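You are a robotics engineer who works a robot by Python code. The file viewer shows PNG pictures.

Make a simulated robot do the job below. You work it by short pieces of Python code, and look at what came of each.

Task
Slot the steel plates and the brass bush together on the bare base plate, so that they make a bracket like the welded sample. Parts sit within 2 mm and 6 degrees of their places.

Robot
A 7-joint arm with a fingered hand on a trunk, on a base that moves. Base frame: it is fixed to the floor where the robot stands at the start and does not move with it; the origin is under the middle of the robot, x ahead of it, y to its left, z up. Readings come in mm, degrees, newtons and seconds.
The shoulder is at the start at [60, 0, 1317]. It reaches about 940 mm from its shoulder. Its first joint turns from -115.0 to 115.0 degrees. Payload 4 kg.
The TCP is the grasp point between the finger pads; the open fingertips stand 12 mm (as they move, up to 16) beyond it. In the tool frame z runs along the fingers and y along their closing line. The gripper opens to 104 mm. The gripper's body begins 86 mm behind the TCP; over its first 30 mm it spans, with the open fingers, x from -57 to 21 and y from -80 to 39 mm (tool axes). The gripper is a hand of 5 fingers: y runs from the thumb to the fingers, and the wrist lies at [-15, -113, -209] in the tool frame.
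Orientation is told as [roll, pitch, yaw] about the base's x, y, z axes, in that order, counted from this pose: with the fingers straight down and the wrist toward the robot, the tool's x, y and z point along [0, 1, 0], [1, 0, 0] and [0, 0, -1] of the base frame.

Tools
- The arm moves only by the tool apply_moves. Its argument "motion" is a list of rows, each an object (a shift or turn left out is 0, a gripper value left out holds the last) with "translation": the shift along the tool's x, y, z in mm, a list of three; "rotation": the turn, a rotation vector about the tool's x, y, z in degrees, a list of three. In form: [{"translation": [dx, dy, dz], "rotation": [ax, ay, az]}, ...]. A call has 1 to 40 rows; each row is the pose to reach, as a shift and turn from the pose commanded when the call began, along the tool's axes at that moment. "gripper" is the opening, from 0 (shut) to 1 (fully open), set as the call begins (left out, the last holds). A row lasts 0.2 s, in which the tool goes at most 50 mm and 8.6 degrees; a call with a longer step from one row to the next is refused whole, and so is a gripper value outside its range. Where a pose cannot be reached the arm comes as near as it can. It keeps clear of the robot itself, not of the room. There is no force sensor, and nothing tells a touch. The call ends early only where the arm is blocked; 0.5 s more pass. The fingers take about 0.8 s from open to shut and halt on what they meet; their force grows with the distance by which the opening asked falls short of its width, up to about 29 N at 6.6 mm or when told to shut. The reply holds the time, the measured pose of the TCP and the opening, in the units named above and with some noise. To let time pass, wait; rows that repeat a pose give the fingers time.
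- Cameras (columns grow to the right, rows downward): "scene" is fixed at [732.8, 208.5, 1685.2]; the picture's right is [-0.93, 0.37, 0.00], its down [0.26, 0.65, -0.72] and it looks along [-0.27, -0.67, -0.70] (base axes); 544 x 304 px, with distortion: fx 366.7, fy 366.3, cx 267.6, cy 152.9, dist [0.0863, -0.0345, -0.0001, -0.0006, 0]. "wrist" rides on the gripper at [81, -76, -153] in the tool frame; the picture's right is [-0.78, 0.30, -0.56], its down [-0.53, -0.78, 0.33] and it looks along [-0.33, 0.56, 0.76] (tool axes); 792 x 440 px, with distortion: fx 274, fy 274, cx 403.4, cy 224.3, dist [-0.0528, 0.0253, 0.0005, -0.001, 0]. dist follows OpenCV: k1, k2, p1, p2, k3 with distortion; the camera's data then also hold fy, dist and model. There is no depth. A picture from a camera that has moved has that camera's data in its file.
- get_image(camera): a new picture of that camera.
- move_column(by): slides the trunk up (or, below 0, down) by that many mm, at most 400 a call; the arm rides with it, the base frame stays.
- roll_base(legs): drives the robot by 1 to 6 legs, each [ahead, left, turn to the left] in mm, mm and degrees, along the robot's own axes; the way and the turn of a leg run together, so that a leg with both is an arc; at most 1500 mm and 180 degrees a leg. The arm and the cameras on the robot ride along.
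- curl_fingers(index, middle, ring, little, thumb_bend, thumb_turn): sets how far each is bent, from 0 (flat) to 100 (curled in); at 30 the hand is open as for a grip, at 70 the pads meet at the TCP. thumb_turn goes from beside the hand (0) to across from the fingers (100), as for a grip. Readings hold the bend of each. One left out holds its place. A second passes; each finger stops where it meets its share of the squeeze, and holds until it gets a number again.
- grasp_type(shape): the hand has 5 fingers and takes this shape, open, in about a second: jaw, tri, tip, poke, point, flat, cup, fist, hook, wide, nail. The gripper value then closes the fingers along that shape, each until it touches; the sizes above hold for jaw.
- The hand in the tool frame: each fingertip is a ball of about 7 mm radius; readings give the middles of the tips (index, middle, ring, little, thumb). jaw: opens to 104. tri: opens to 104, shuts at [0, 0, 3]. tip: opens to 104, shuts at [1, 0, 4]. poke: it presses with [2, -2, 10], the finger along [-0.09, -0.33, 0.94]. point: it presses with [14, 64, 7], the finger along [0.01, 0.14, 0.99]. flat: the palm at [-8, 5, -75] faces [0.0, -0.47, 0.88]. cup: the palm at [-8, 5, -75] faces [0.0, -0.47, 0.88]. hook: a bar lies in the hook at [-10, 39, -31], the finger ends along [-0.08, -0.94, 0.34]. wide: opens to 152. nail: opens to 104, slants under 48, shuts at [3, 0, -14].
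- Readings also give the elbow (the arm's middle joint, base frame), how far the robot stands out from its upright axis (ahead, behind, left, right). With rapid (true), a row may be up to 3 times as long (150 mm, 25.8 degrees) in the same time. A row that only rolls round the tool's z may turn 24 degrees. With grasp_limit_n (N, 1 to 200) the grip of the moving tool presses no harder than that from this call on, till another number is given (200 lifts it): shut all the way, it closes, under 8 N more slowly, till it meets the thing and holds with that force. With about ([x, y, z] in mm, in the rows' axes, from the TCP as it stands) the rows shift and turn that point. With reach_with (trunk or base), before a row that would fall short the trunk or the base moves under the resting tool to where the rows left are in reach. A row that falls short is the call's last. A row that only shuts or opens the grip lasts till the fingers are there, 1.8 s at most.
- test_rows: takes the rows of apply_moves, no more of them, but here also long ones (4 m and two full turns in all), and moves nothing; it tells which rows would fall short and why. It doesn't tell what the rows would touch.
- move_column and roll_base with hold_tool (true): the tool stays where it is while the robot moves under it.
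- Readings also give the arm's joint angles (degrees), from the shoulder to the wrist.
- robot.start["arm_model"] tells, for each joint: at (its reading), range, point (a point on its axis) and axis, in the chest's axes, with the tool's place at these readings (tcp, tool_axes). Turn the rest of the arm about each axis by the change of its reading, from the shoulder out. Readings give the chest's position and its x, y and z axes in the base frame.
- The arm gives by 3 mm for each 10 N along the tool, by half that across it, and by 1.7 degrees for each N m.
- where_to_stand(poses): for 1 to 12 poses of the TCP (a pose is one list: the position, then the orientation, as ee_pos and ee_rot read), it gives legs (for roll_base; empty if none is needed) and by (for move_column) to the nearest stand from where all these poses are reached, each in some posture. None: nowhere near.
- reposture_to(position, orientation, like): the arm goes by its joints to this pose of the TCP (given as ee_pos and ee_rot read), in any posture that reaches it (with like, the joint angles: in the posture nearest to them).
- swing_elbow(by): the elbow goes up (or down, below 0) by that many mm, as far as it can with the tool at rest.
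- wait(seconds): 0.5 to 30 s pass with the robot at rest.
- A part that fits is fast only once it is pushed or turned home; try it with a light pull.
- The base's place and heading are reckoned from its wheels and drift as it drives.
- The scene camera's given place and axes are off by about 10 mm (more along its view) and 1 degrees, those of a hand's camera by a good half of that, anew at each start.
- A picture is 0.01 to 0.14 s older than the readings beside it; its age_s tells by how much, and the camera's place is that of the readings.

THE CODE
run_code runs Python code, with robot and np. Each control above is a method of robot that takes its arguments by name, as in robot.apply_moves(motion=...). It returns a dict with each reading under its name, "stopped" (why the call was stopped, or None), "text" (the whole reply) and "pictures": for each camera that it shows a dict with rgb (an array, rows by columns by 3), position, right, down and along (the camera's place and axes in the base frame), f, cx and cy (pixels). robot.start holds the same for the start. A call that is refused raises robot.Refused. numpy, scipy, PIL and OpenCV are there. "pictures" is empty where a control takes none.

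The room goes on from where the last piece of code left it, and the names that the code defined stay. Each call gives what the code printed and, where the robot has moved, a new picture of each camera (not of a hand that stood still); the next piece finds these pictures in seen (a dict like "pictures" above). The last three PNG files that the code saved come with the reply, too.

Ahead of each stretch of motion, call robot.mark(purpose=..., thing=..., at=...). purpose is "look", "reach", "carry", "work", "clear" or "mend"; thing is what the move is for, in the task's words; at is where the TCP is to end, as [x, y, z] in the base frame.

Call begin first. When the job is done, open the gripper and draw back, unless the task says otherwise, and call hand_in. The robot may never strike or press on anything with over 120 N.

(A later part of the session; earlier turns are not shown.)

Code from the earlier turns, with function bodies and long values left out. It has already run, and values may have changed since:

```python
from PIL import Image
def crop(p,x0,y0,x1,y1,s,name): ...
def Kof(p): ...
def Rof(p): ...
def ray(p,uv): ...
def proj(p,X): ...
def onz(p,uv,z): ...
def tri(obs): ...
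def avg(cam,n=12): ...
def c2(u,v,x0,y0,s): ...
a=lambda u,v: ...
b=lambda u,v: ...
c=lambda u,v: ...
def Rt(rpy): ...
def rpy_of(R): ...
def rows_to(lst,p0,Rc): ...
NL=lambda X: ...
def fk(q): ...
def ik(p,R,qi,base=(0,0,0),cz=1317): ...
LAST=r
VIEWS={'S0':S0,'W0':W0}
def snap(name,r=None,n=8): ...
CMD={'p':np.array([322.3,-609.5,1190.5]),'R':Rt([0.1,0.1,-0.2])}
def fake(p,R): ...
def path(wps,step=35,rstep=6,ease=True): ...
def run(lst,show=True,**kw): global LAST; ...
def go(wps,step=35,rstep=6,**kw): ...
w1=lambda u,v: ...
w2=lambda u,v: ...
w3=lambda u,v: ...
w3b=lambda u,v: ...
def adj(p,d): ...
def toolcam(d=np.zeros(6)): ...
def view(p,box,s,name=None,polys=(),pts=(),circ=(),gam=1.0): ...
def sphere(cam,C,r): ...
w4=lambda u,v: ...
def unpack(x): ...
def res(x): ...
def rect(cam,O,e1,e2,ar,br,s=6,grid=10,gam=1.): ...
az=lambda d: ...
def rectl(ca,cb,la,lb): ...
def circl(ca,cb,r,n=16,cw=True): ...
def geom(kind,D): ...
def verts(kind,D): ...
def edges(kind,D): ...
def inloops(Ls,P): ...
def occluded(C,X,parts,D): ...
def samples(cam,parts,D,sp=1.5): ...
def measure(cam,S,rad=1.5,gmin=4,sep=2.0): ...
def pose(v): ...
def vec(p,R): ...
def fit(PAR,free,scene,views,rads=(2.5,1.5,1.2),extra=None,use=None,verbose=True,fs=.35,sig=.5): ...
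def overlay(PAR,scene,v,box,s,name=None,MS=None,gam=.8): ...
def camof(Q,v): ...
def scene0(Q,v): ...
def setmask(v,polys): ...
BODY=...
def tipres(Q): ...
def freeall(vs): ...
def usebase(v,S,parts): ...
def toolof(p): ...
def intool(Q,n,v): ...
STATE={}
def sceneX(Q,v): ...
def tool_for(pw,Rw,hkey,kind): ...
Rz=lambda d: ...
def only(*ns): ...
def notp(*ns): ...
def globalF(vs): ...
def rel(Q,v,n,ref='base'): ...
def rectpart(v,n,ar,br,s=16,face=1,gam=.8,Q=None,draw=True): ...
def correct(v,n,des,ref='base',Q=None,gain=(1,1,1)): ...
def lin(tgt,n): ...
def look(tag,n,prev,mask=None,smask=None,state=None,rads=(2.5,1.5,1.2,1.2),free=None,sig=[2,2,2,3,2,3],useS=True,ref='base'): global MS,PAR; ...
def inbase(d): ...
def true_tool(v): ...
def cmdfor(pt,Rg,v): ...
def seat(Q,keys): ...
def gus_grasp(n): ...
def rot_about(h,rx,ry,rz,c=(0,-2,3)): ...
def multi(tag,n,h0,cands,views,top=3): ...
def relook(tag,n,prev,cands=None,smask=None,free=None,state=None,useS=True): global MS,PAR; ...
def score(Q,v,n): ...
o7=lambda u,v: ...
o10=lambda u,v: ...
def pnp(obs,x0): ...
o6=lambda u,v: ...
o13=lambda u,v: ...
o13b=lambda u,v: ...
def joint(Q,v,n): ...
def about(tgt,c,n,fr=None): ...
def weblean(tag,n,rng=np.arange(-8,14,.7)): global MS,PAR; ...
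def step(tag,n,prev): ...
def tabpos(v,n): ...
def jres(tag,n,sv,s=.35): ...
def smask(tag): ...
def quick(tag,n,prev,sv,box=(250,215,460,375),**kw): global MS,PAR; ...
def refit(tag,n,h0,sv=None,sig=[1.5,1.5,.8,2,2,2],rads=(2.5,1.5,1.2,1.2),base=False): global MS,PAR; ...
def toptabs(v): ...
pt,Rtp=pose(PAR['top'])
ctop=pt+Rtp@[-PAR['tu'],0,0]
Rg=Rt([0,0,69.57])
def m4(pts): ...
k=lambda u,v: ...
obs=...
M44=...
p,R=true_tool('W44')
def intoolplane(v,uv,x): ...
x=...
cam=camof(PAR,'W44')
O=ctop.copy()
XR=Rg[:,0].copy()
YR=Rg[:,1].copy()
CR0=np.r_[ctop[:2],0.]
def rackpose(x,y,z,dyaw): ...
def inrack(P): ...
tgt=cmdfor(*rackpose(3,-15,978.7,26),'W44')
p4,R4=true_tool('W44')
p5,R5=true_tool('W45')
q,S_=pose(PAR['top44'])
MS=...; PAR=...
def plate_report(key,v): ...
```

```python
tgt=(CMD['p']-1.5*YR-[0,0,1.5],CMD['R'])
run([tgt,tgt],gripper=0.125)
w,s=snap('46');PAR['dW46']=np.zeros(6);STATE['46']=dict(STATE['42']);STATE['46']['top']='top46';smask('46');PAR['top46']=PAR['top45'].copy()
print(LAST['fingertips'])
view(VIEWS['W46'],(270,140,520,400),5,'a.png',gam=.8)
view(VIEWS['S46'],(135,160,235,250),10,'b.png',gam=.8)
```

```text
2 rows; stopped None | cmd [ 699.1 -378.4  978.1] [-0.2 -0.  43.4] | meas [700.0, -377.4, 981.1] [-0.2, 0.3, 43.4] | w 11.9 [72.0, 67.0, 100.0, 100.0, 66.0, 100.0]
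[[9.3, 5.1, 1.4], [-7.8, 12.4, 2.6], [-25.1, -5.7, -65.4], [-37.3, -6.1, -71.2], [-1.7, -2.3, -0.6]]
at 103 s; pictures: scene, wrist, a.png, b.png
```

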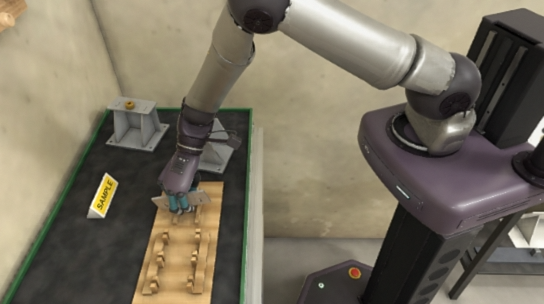

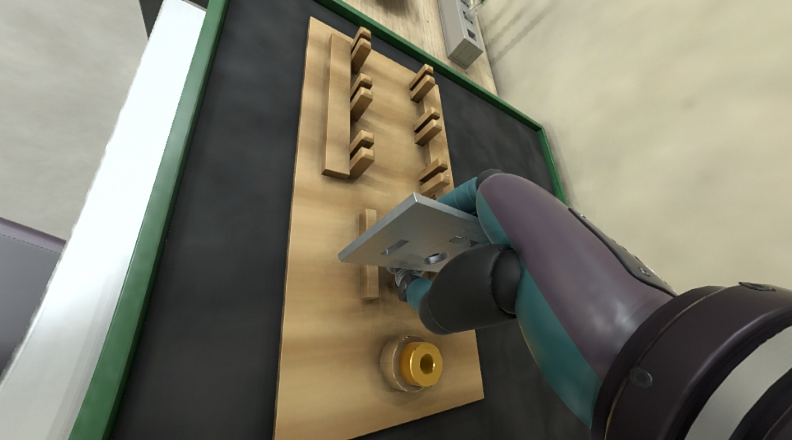

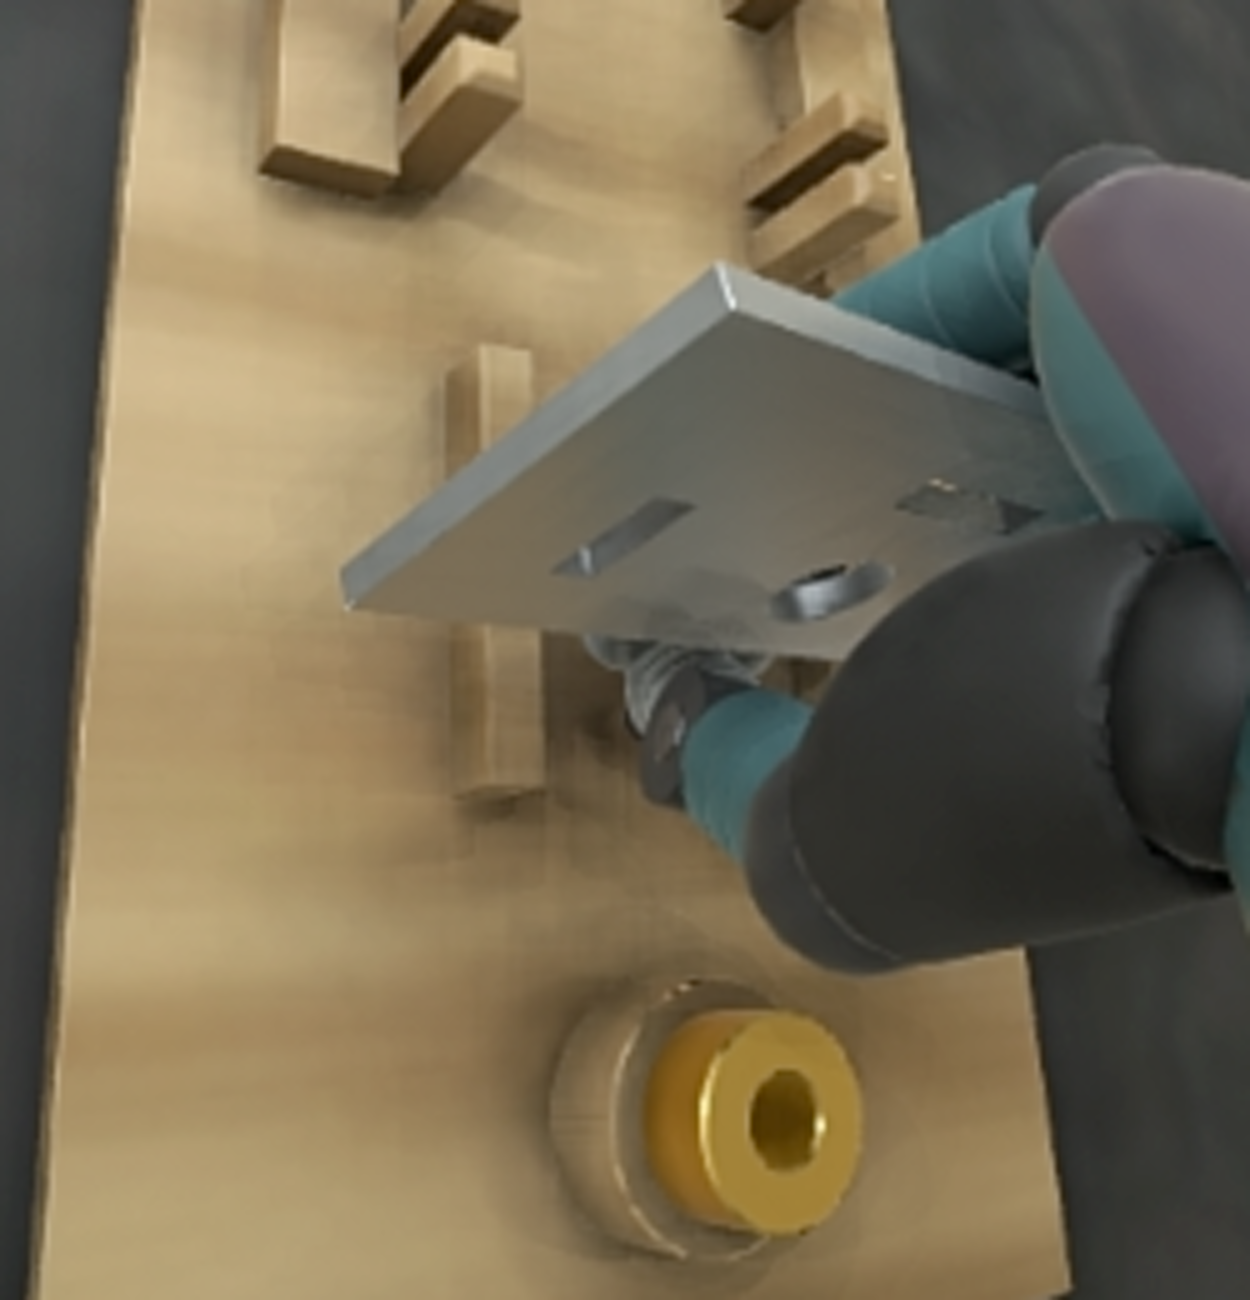

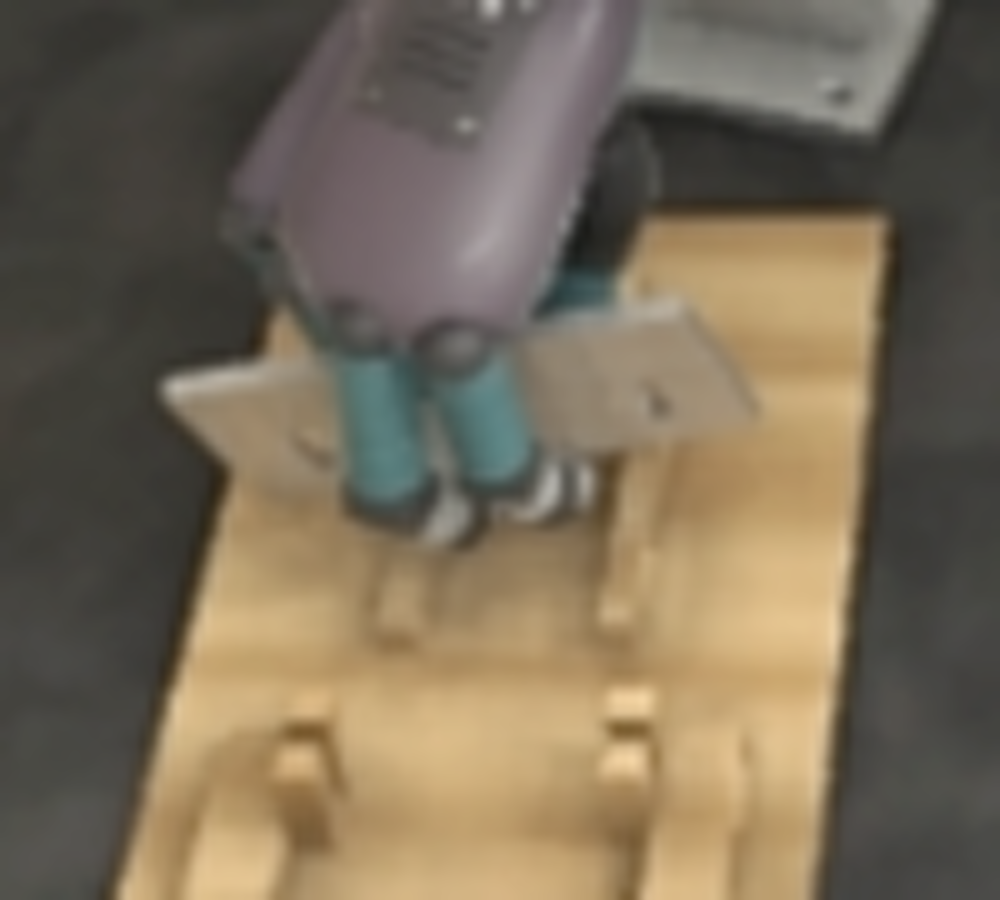

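```python
r_=robot.get_image(camera='wrist');print({k_:r_[k_] for k_ in r_ if k_ in('clock','gripper_width','bend','fingertips')} , r_.keys())
w,s=snap('46');smask('46');setmask('W46',M44)
view(VIEWS['W46'],(270,140,520,400),5,'a.png',gam=.8)
```

```text
{} dict_keys(['stopped', 'text', 'taken', 'pictures'])
at 103 s; pictures: a.png
```

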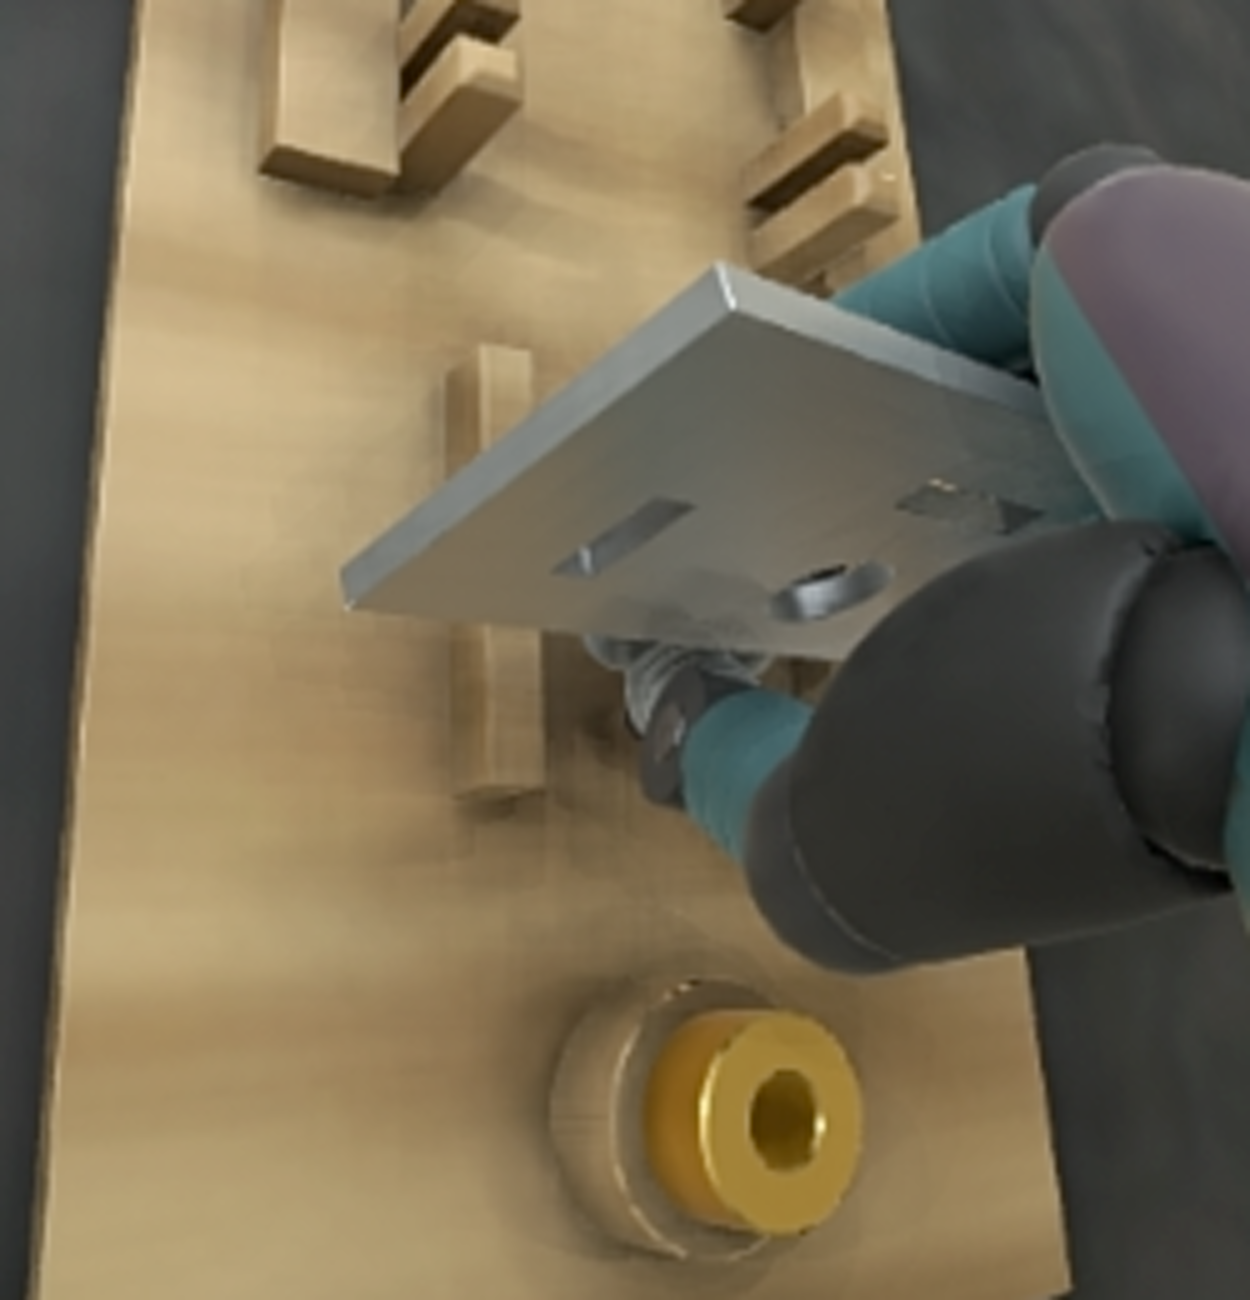

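```python
def pfit(tag,obs,x0,mask):
    global PAR,MS
    key='top'+tag;v='W'+tag
    PAR[key]=pnp([(v,np.array(a_,float),np.array(b_)) for a_,b_ in obs],x0) if obs else np.array(x0,float);setmask(v,mask)
    PAR,MS=fit(PAR,{key:(None,[3,3,3,5,5,5]),'d'+v:(np.zeros(6),[.8,.8,.8,.12,.12,.12])},sceneX,[v],rads=(2.5,1.5,1.2),use=only('top','bush'))
    plate_report(key,v)
k5=lambda u,v:c2(u,v,270,140,5)
pfit('46',[([16.9,60.15,5],k5(735,310)),([-40.94,60.15,5],k5(348,608)),([16.9,60.15,0],k5(720,264)),([-40.94,60.15,0],k5(340,572)),([-22.97,0,5],k5(833,590)),([-18.96,40.13,5],k5(623,537)),([0,0,5],k5(970,505))],PAR['top45'],M44)
tgt=(CMD['p']+1.5*YR,CMD['R'])
run([tgt,tgt],gripper=0.25)
def newv(tag,prev):
    snap(tag);PAR['dW'+tag]=np.zeros(6);STATE[tag]=dict(STATE['42']);STATE[tag]['top']='top'+tag;smask(tag);PAR['top'+tag]=PAR['top'+prev].copy();print(LAST['fingertips'])
    view(VIEWS['W'+tag],(270,140,520,400),5,'a.png',gam=.8);view(VIEWS['S'+tag],(135,160,235,250),10,'b.png',gam=.8)
newv('47','46')
```

```text
[ 0.1  0.2  0.   0.6 -0.2 -0.4  0.3 -0.8 -0.7 -0.2  0.1  0.4  0.4  0.1]
W46 332 med 0.20; 

top46 [ 716.91 -367.52 1027.04   41.86  -73.02   30.3 ] [0.45 0.29 0.75 0.5  0.23 0.48]
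dW46 [ 0.13  0.28 -0.12 -0.02  0.01 -0.  ] [0.36 0.47 0.7  0.11 0.11 0.12]
tcp [  1.3 -17.2 980.9]
[16.9, 60, 0] [  45.     1.7 1054.9]
[16.9, -60, 0] [ -72.7    4.4 1031.5]
[-41, 60, 0] [ 55.7 -11.4 999.5]
[-41, 25, 0] [ 21.3 -10.6 992.7]
[-41, -25, 0] [-27.7  -9.5 983. ]
[-41, -60, 0] [-62.   -8.7 976.1]
[-12, 0, 2.5] [  -8.7   -5.9 1016.1]
2 rows; stopped None | cmd [ 699.6 -377.   978.1] [-0.2 -0.  43.4] | meas [697.7, -376.8, 981.8] [-0.5, 0.1, 43.4] | w 30.1 [60.0, 58.0, 94.0, 97.0, 58.0, 100.0]
[[8.4, 20.4, 3.9], [-8.5, 22.9, 3.0], [-24.8, -7.1, -52.6], [-36.1, -8.4, -63.1], [0.0, -20.7, 2.4]]
at 105 s; pictures: scene, wrist, a.png, b.png
```

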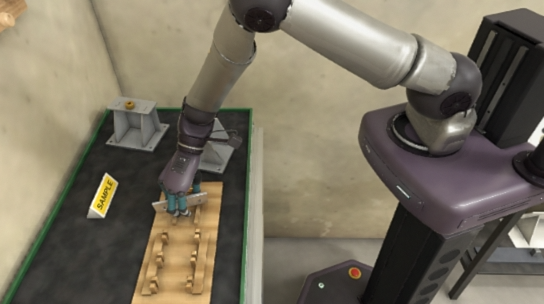

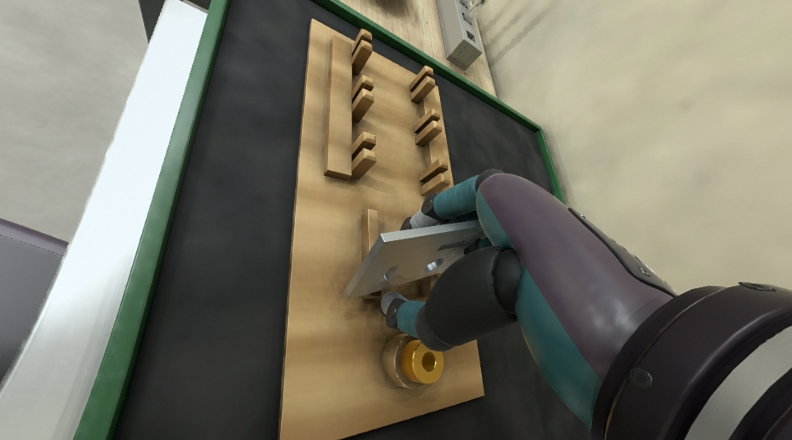

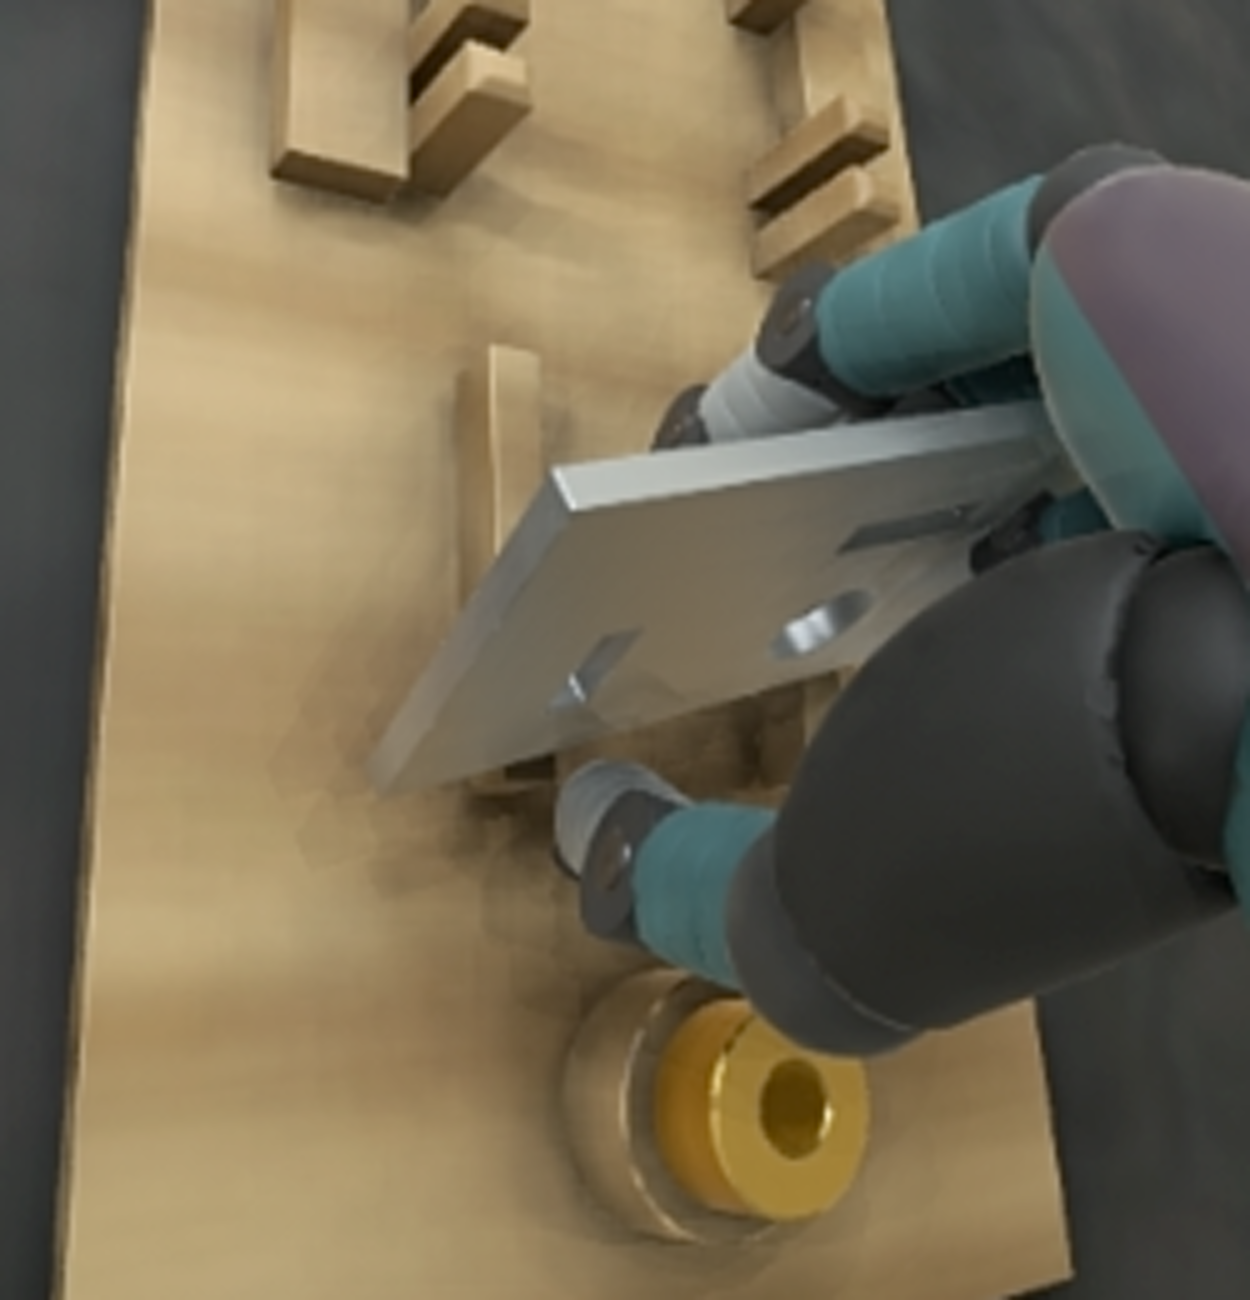

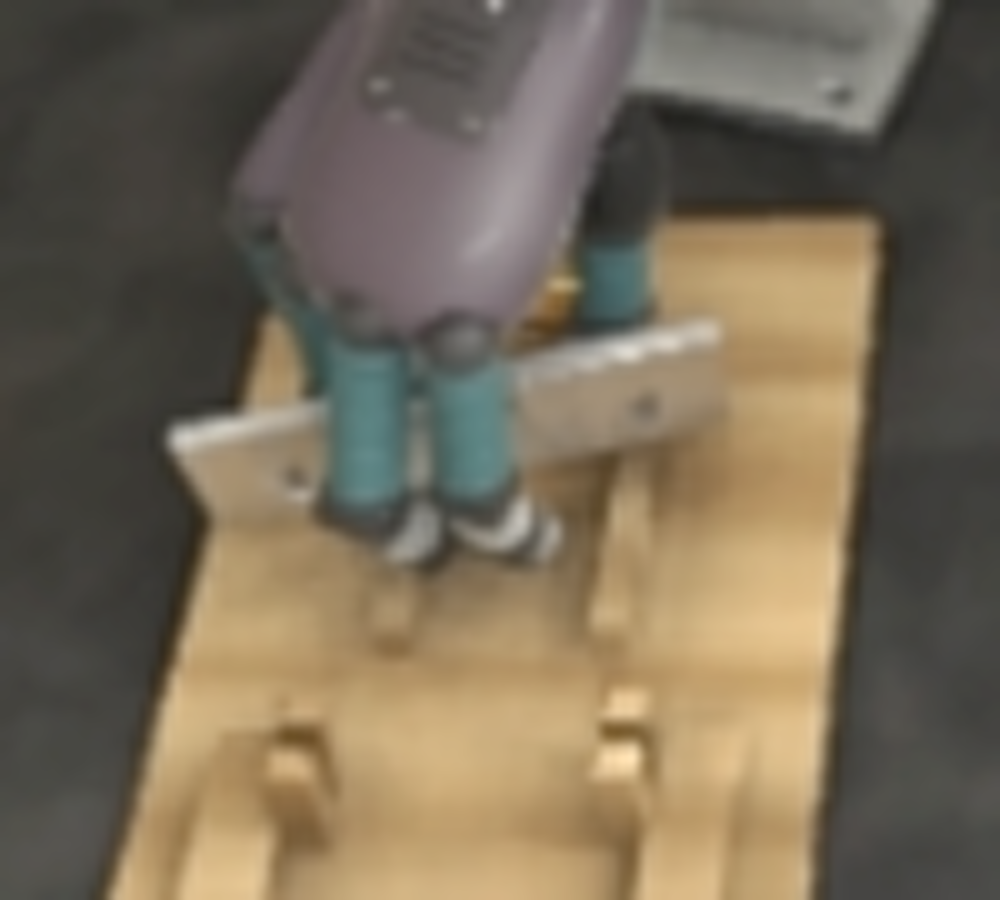

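```python
m5=lambda pts:np.array([k5(*p_) for p_ in pts])
M47=[m5([(645,440),(690,375),(770,260),(1040,160),(1250,150),(1250,1000),(930,1040),(850,1070),(700,990),(570,930),(545,790),(600,750),(760,790),(800,700),(880,630),(960,580),(970,530),(1050,480),(1030,395),(840,415),(700,440)]),BODY]
pfit('47',[([16.9,60.15,5],k5(573,510)),([-40.94,60.15,5],k5(386,797)),([16.9,60.15,0],k5(553,468)),([-40.94,60.15,0],k5(370,768)),([-22.97,0,5],k5(823,625)),([-18.96,40.13,5],k5(597,670)),([0,0,5],k5(915,528))],PAR['top46'],M47)
overlay(PAR,sceneX,'W47',(270,140,520,400),5,'a.png',MS)
p,R=true_tool('W47');print([inrack(p+R@np.array(t_)).round(1) for t_ in LAST['fingertips']])
```

```text
[ 0.3  0.1 -0.   0.7 -0.3 -0.1  0.2 -0.9  0.   0.2 -0.1  0.1 -0.1 -0.1]
W47 435 med 0.17; 

top47 [ 715.23 -365.42 1014.71    0.64  -69.93   83.62] [0.46 0.25 0.7  0.55 0.16 0.51]
dW47 [-0.95  0.64  0.07 -0.03 -0.08  0.05] [0.34 0.44 0.59 0.11 0.11 0.12]
tcp [  3.9 -16.6 979.7]
[16.9, 60, 0] [  51.    -8.9 1030.8]
[16.9, -60, 0] [ -65.1   21.4 1030.4]
[-41, 60, 0] [ 46.2 -28.2 976.4]
[-41, 25, 0] [ 12.3 -19.4 976.3]
[-41, -25, 0] [-36.   -6.7 976.1]
[-41, -60, 0] [-69.9   2.1 976. ]
[-12, 0, 2.5] [ -10.    -5.6 1004.3]
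[array([  2.4,   5.4, 975.7]), array([-13.8,   0.2, 976.6]), array([ -15.1,  -33.5, 1032.5]), array([ -24.7,  -39.6, 1043. ]), array([ 13.1, -35.1, 977.4])]
at 105 s; pictures: a.png
```

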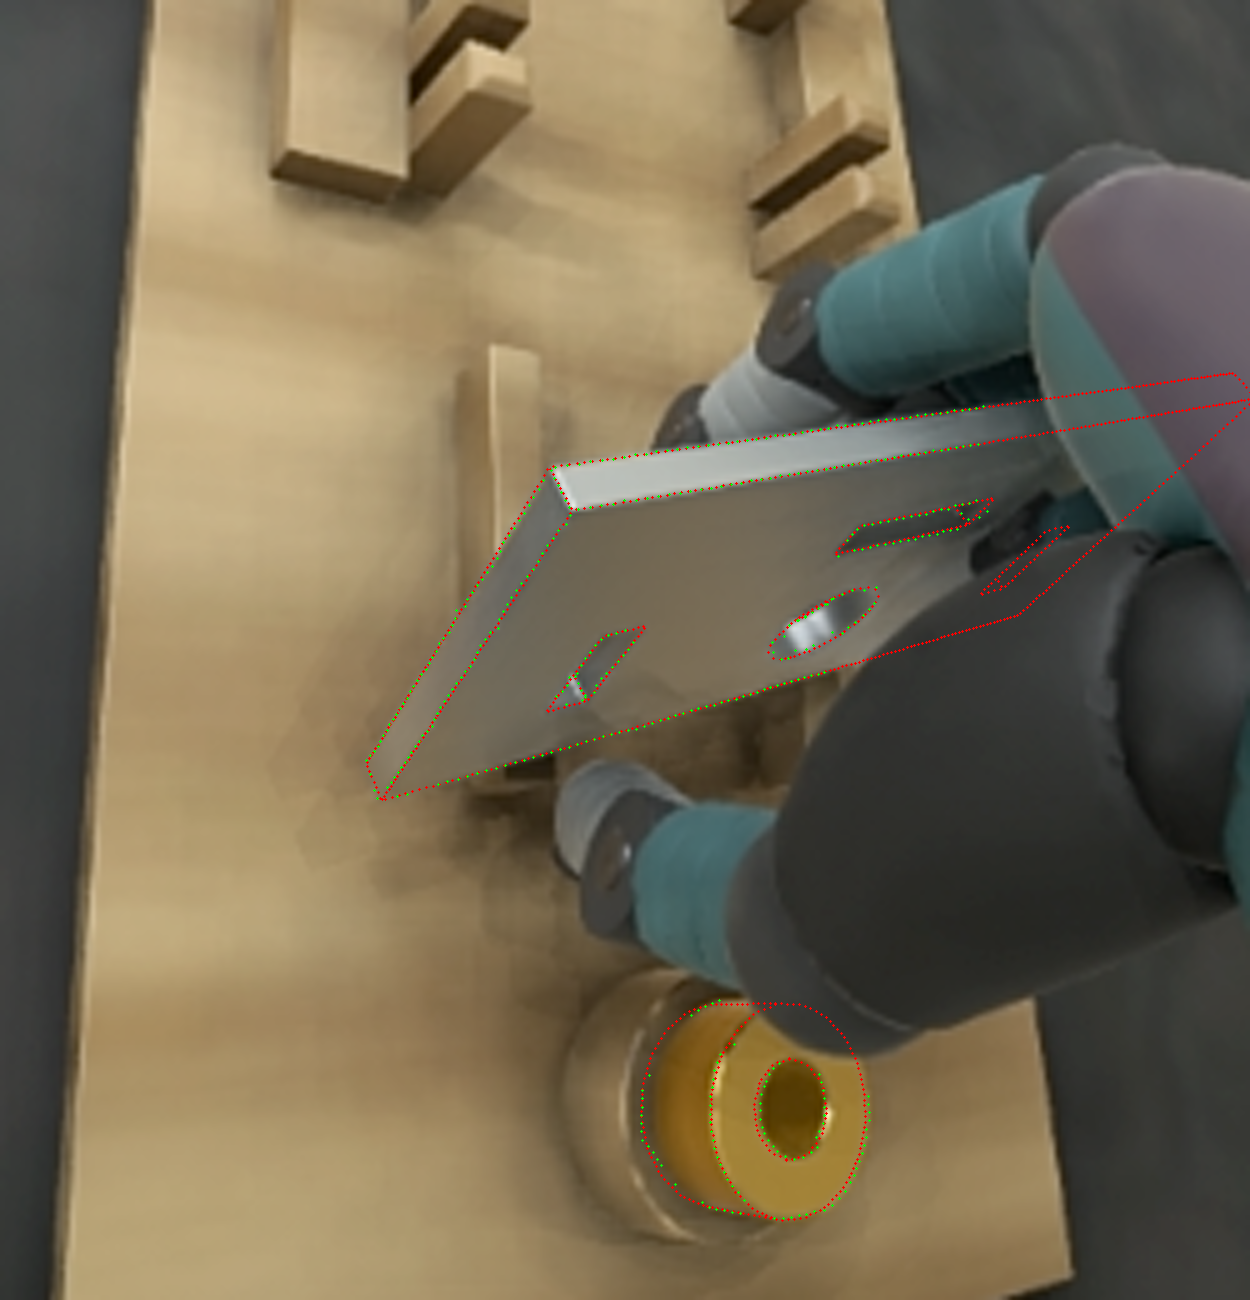

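```python
off=CMD['p']-true_tool('W47')[0];print(off)
off=np.array([1.0,-1.0,-1.0])
p_,R_=rackpose(2.5,-8,984.5,16)
run(lin((p_+off,R_),3),gripper=0.385)
newv('48','47')
```

```text
[ 1.938  0.212 -1.597]
3 rows; stopped None | cmd [ 703.  -370.7  983.5] [ 0.   0.  53.6] | meas [702.7, -369.8, 986.2] [-0.1, 0.2, 53.6] | w 30.8 [60.0, 58.0, 100.0, 100.0, 59.0, 100.0]
[[8.5, 20.1, 4.7], [-9.2, 23.1, 3.7], [-25.0, -7.5, -61.6], [-36.5, -6.6, -67.9], [0.0, -20.5, 2.0]]
at 107 s; pictures: scene, wrist, a.png, b.png
```

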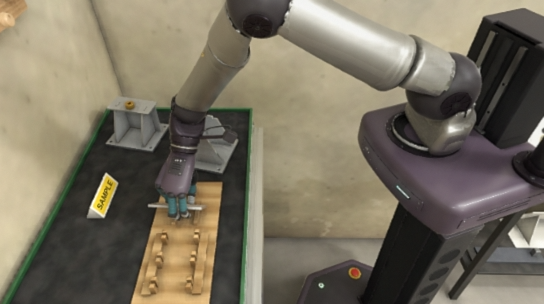

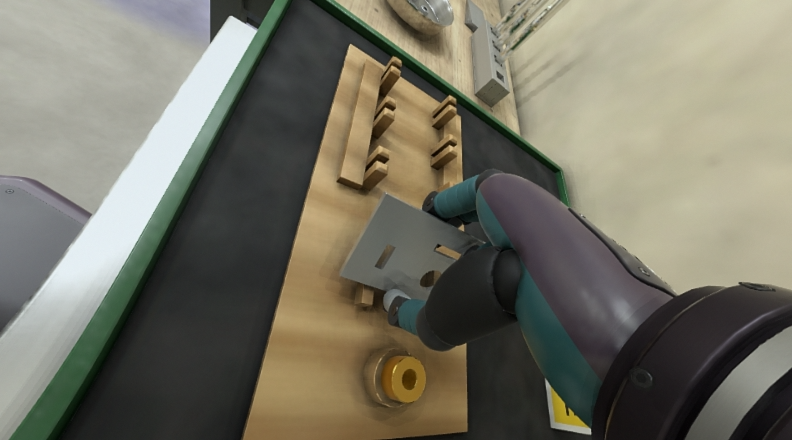

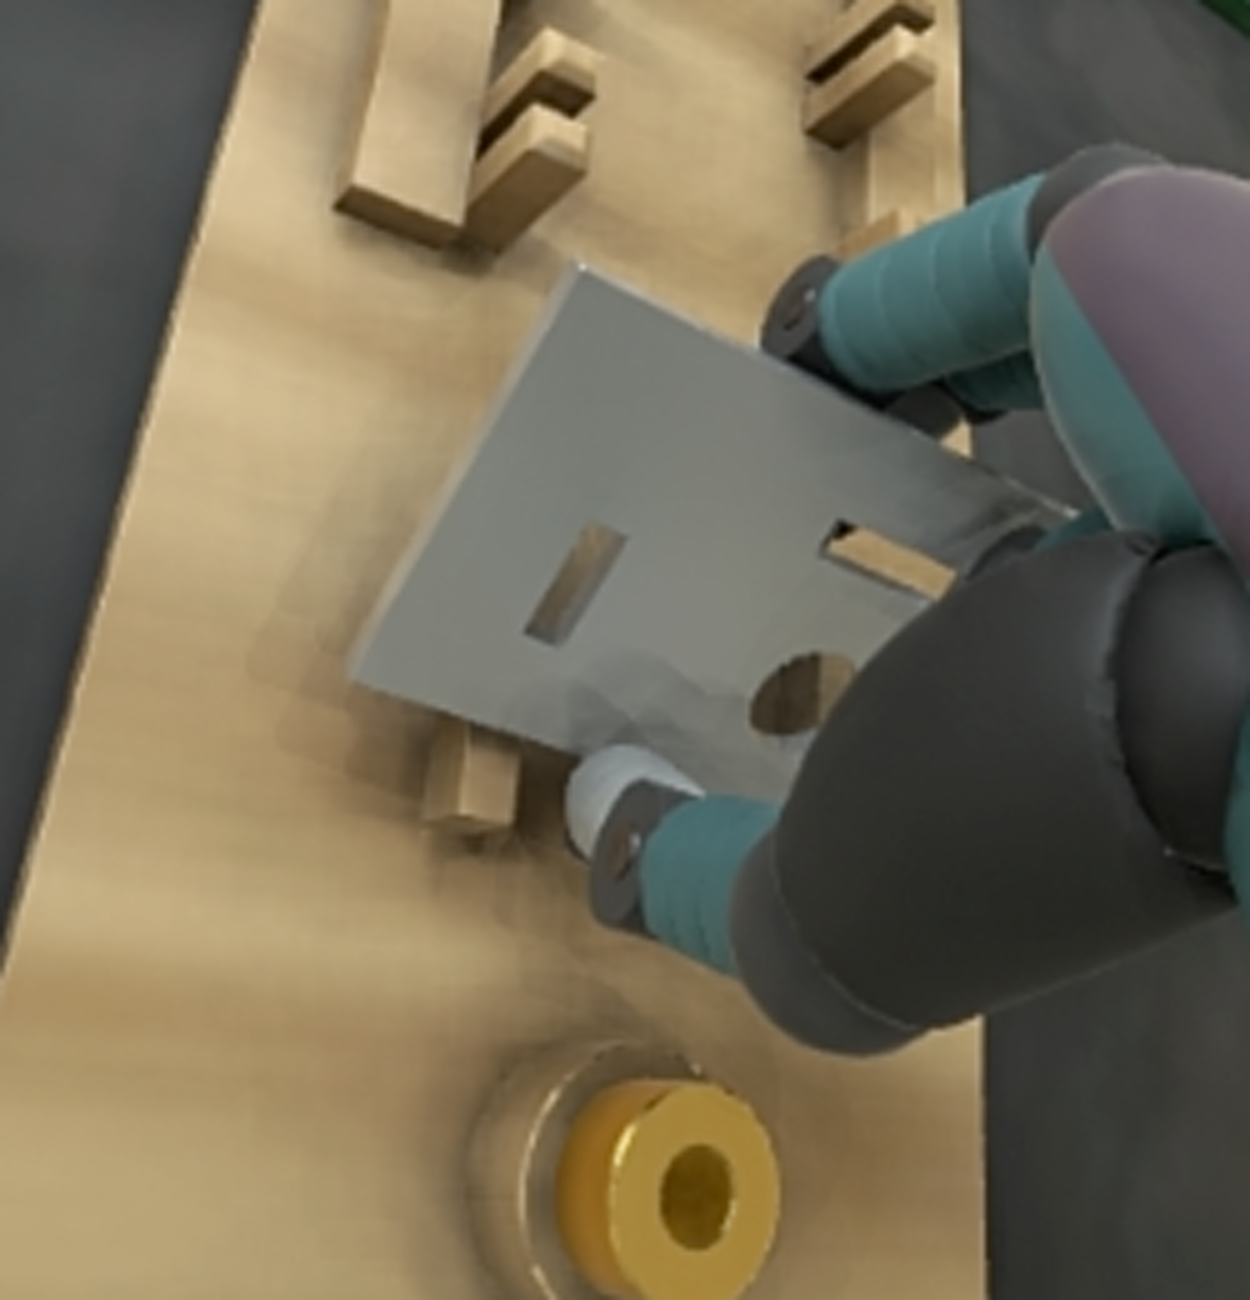

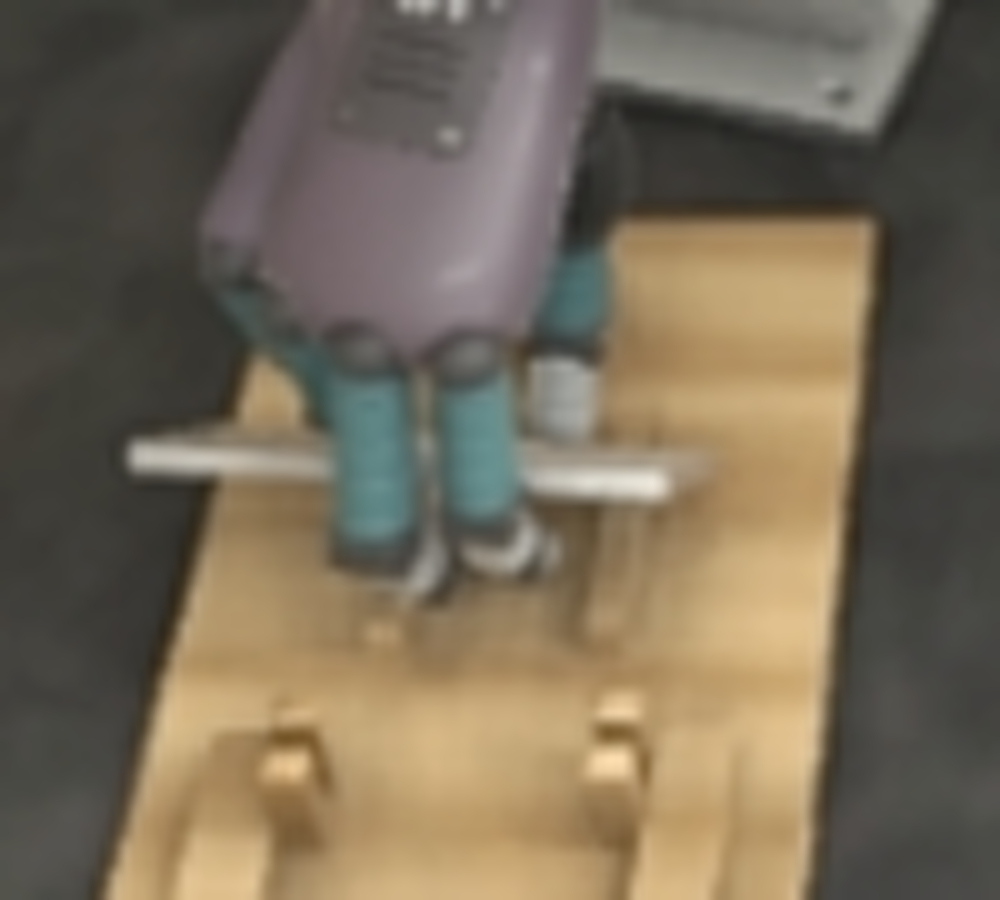

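```python
M48=[m5([(755,340),(770,260),(1040,160),(1250,150),(1250,1000),(930,1040),(850,1070),(700,990),(580,930),(555,790),(610,735),(760,790),(800,720),(880,630),(960,560),(1050,510),(1070,490),(960,450),(880,410)]),BODY]
pfit('48',[([16.9,60.15,5],k5(580,266)),([-40.94,60.15,5],k5(354,678)),([-22.97,0,5],k5(803,692)),([-18.96,40.13,5],k5(576,583)),([0,12.5,5],k5(828,538))],PAR['top47']+[0,0,-10,0,25,-20],M48)
overlay(PAR,sceneX,'W48',(270,140,520,400),5,'a.png',MS)
p,R=true_tool('W48');print([inrack(p+R@np.array(t_)).round(1) for t_ in LAST['fingertips']])
q,S_=pose(PAR['top48'])
for l in ([16.9,0,2.5],[-41,0,2.5],[-12,0,2.5]): print(l,'tool',(R.T@(q+S_@l-p)).round(1))
print(LAST['text'])
```

```text
[ 0.3  0.6 -0.5 -0.2  0.6  0.6  0.2 -0.1 -0.6 -1.4]
W48 412 med 0.14; 

top48 [ 724.69 -359.07 1005.56    0.81  -45.57   64.47] [0.36 0.2  0.54 0.36 0.47 0.29]
dW48 [-1.23  0.34  0.1  -0.02 -0.08  0.05] [0.34 0.4  0.49 0.11 0.11 0.12]
tcp [  4.2  -8.1 984.5]
[16.9, 60, 0] [  43.7   26.4 1018.2]
[16.9, -60, 0] [ -76.    16.9 1017. ]
[-41, 60, 0] [ 47.3 -14.  976.9]
[-41, 25, 0] [ 12.4 -16.7 976.5]
[-41, -25, 0] [-37.5 -20.7 976. ]
[-41, -60, 0] [-72.4 -23.4 975.7]
[-12, 0, 2.5] [-14.2  -0.3 998.7]
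[array([  6.8,  13.5, 979.7]), array([-11. ,  11.5, 980.7]), array([ -17.8,  -21.9, 1046.2]), array([ -29.1,  -24.2, 1052.5]), array([  9.9, -27.8, 982.6])]
[16.9, 0, 2.5] tool [-11.7  32.3 -35. ]
[-41, 0, 2.5] tool [-19.4  -7.3   6.6]
[-12, 0, 2.5] tool [-15.6  12.6 -14.2]
clock: 106.9
ee_pos: [702.7, -369.8, 986.2]
ee_rot: [-0.1, 0.2, 53.6]
gripper_width: 30.8
shape: tri
bend: [60.0, 58.0, 100.0, 100.0, 59.0, 100.0]
fingertips: [[8.5, 20.1, 4.7], [-9.2, 23.1, 3.7], [-25.0, -7.5, -61.6], [-36.5, -6.6, -67.9], [0.0, -20.5, 2.0]]
joint angles: [15.7, 63.0, -24.9, 89.2, -101.9, -60.2, 38.7]
elbow: [544.9, -285.7, 1475.9]
joints allow a turn about the tool's z of: [270.0, -270.0]
trunk travel left (down, up): [-897.0, 93.0]
robot x, y, heading: [182.1, -202.0, -0.2]
stands out: [585.0, 276.0, 276.0, 321.0]
chest position: [184.5, -202.4, 1317.1]
chest axes: [[1.0, -0.0016, -0.0017], [0.0016, 1.0, 0.0], [0.0017, 0.0, 1.0]]
at 107 s; pictures: a.png
```

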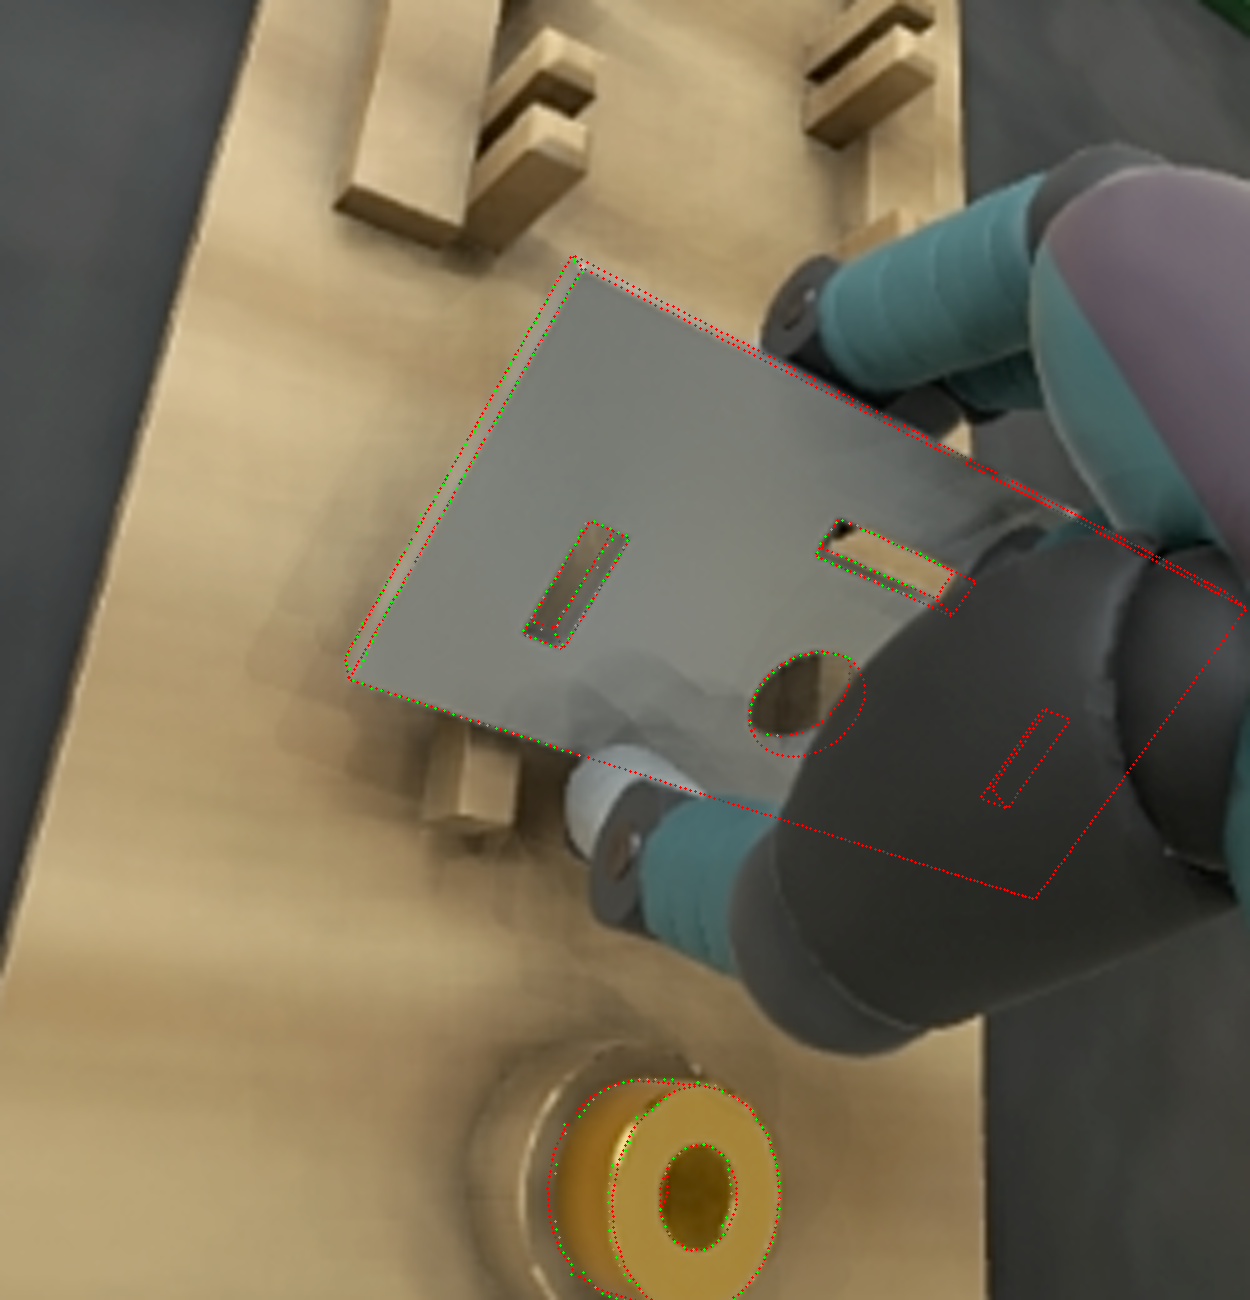

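```python
p_,R_=rackpose(13,-11.5,987.5,12)
run(lin((p_+off,R_),3))
p_,R_=rackpose(4,-3.5,984,5)
run(lin((p_+off,R_),3),gripper=0.5,grasp_limit_n=1)
newv('49','48')
```

```text
3 rows; stopped None | cmd [ 691.9 -370.3  986.5] [ 0.   0.  57.6] | meas [692.5, -372.3, 988.3] [0.0, 0.0, 57.6] | w 34.7 [58.0, 55.0, 96.0, 97.0, 57.0, 100.0]
3 rows; stopped None | cmd [ 703.1 -365.9  983. ] [ 0.   0.  64.6] | meas [702.8, -365.1, 984.8] [0.1, 0.3, 64.5] | w 54.4 [49.0, 49.0, 95.0, 97.0, 50.0, 100.0]
[[8.2, 33.7, 4.0], [-8.5, 33.8, 3.8], [-24.5, -7.2, -55.8], [-36.0, -8.2, -62.3], [0.2, -36.6, 3.4]]
at 109 s; pictures: scene, wrist, a.png, b.png
```

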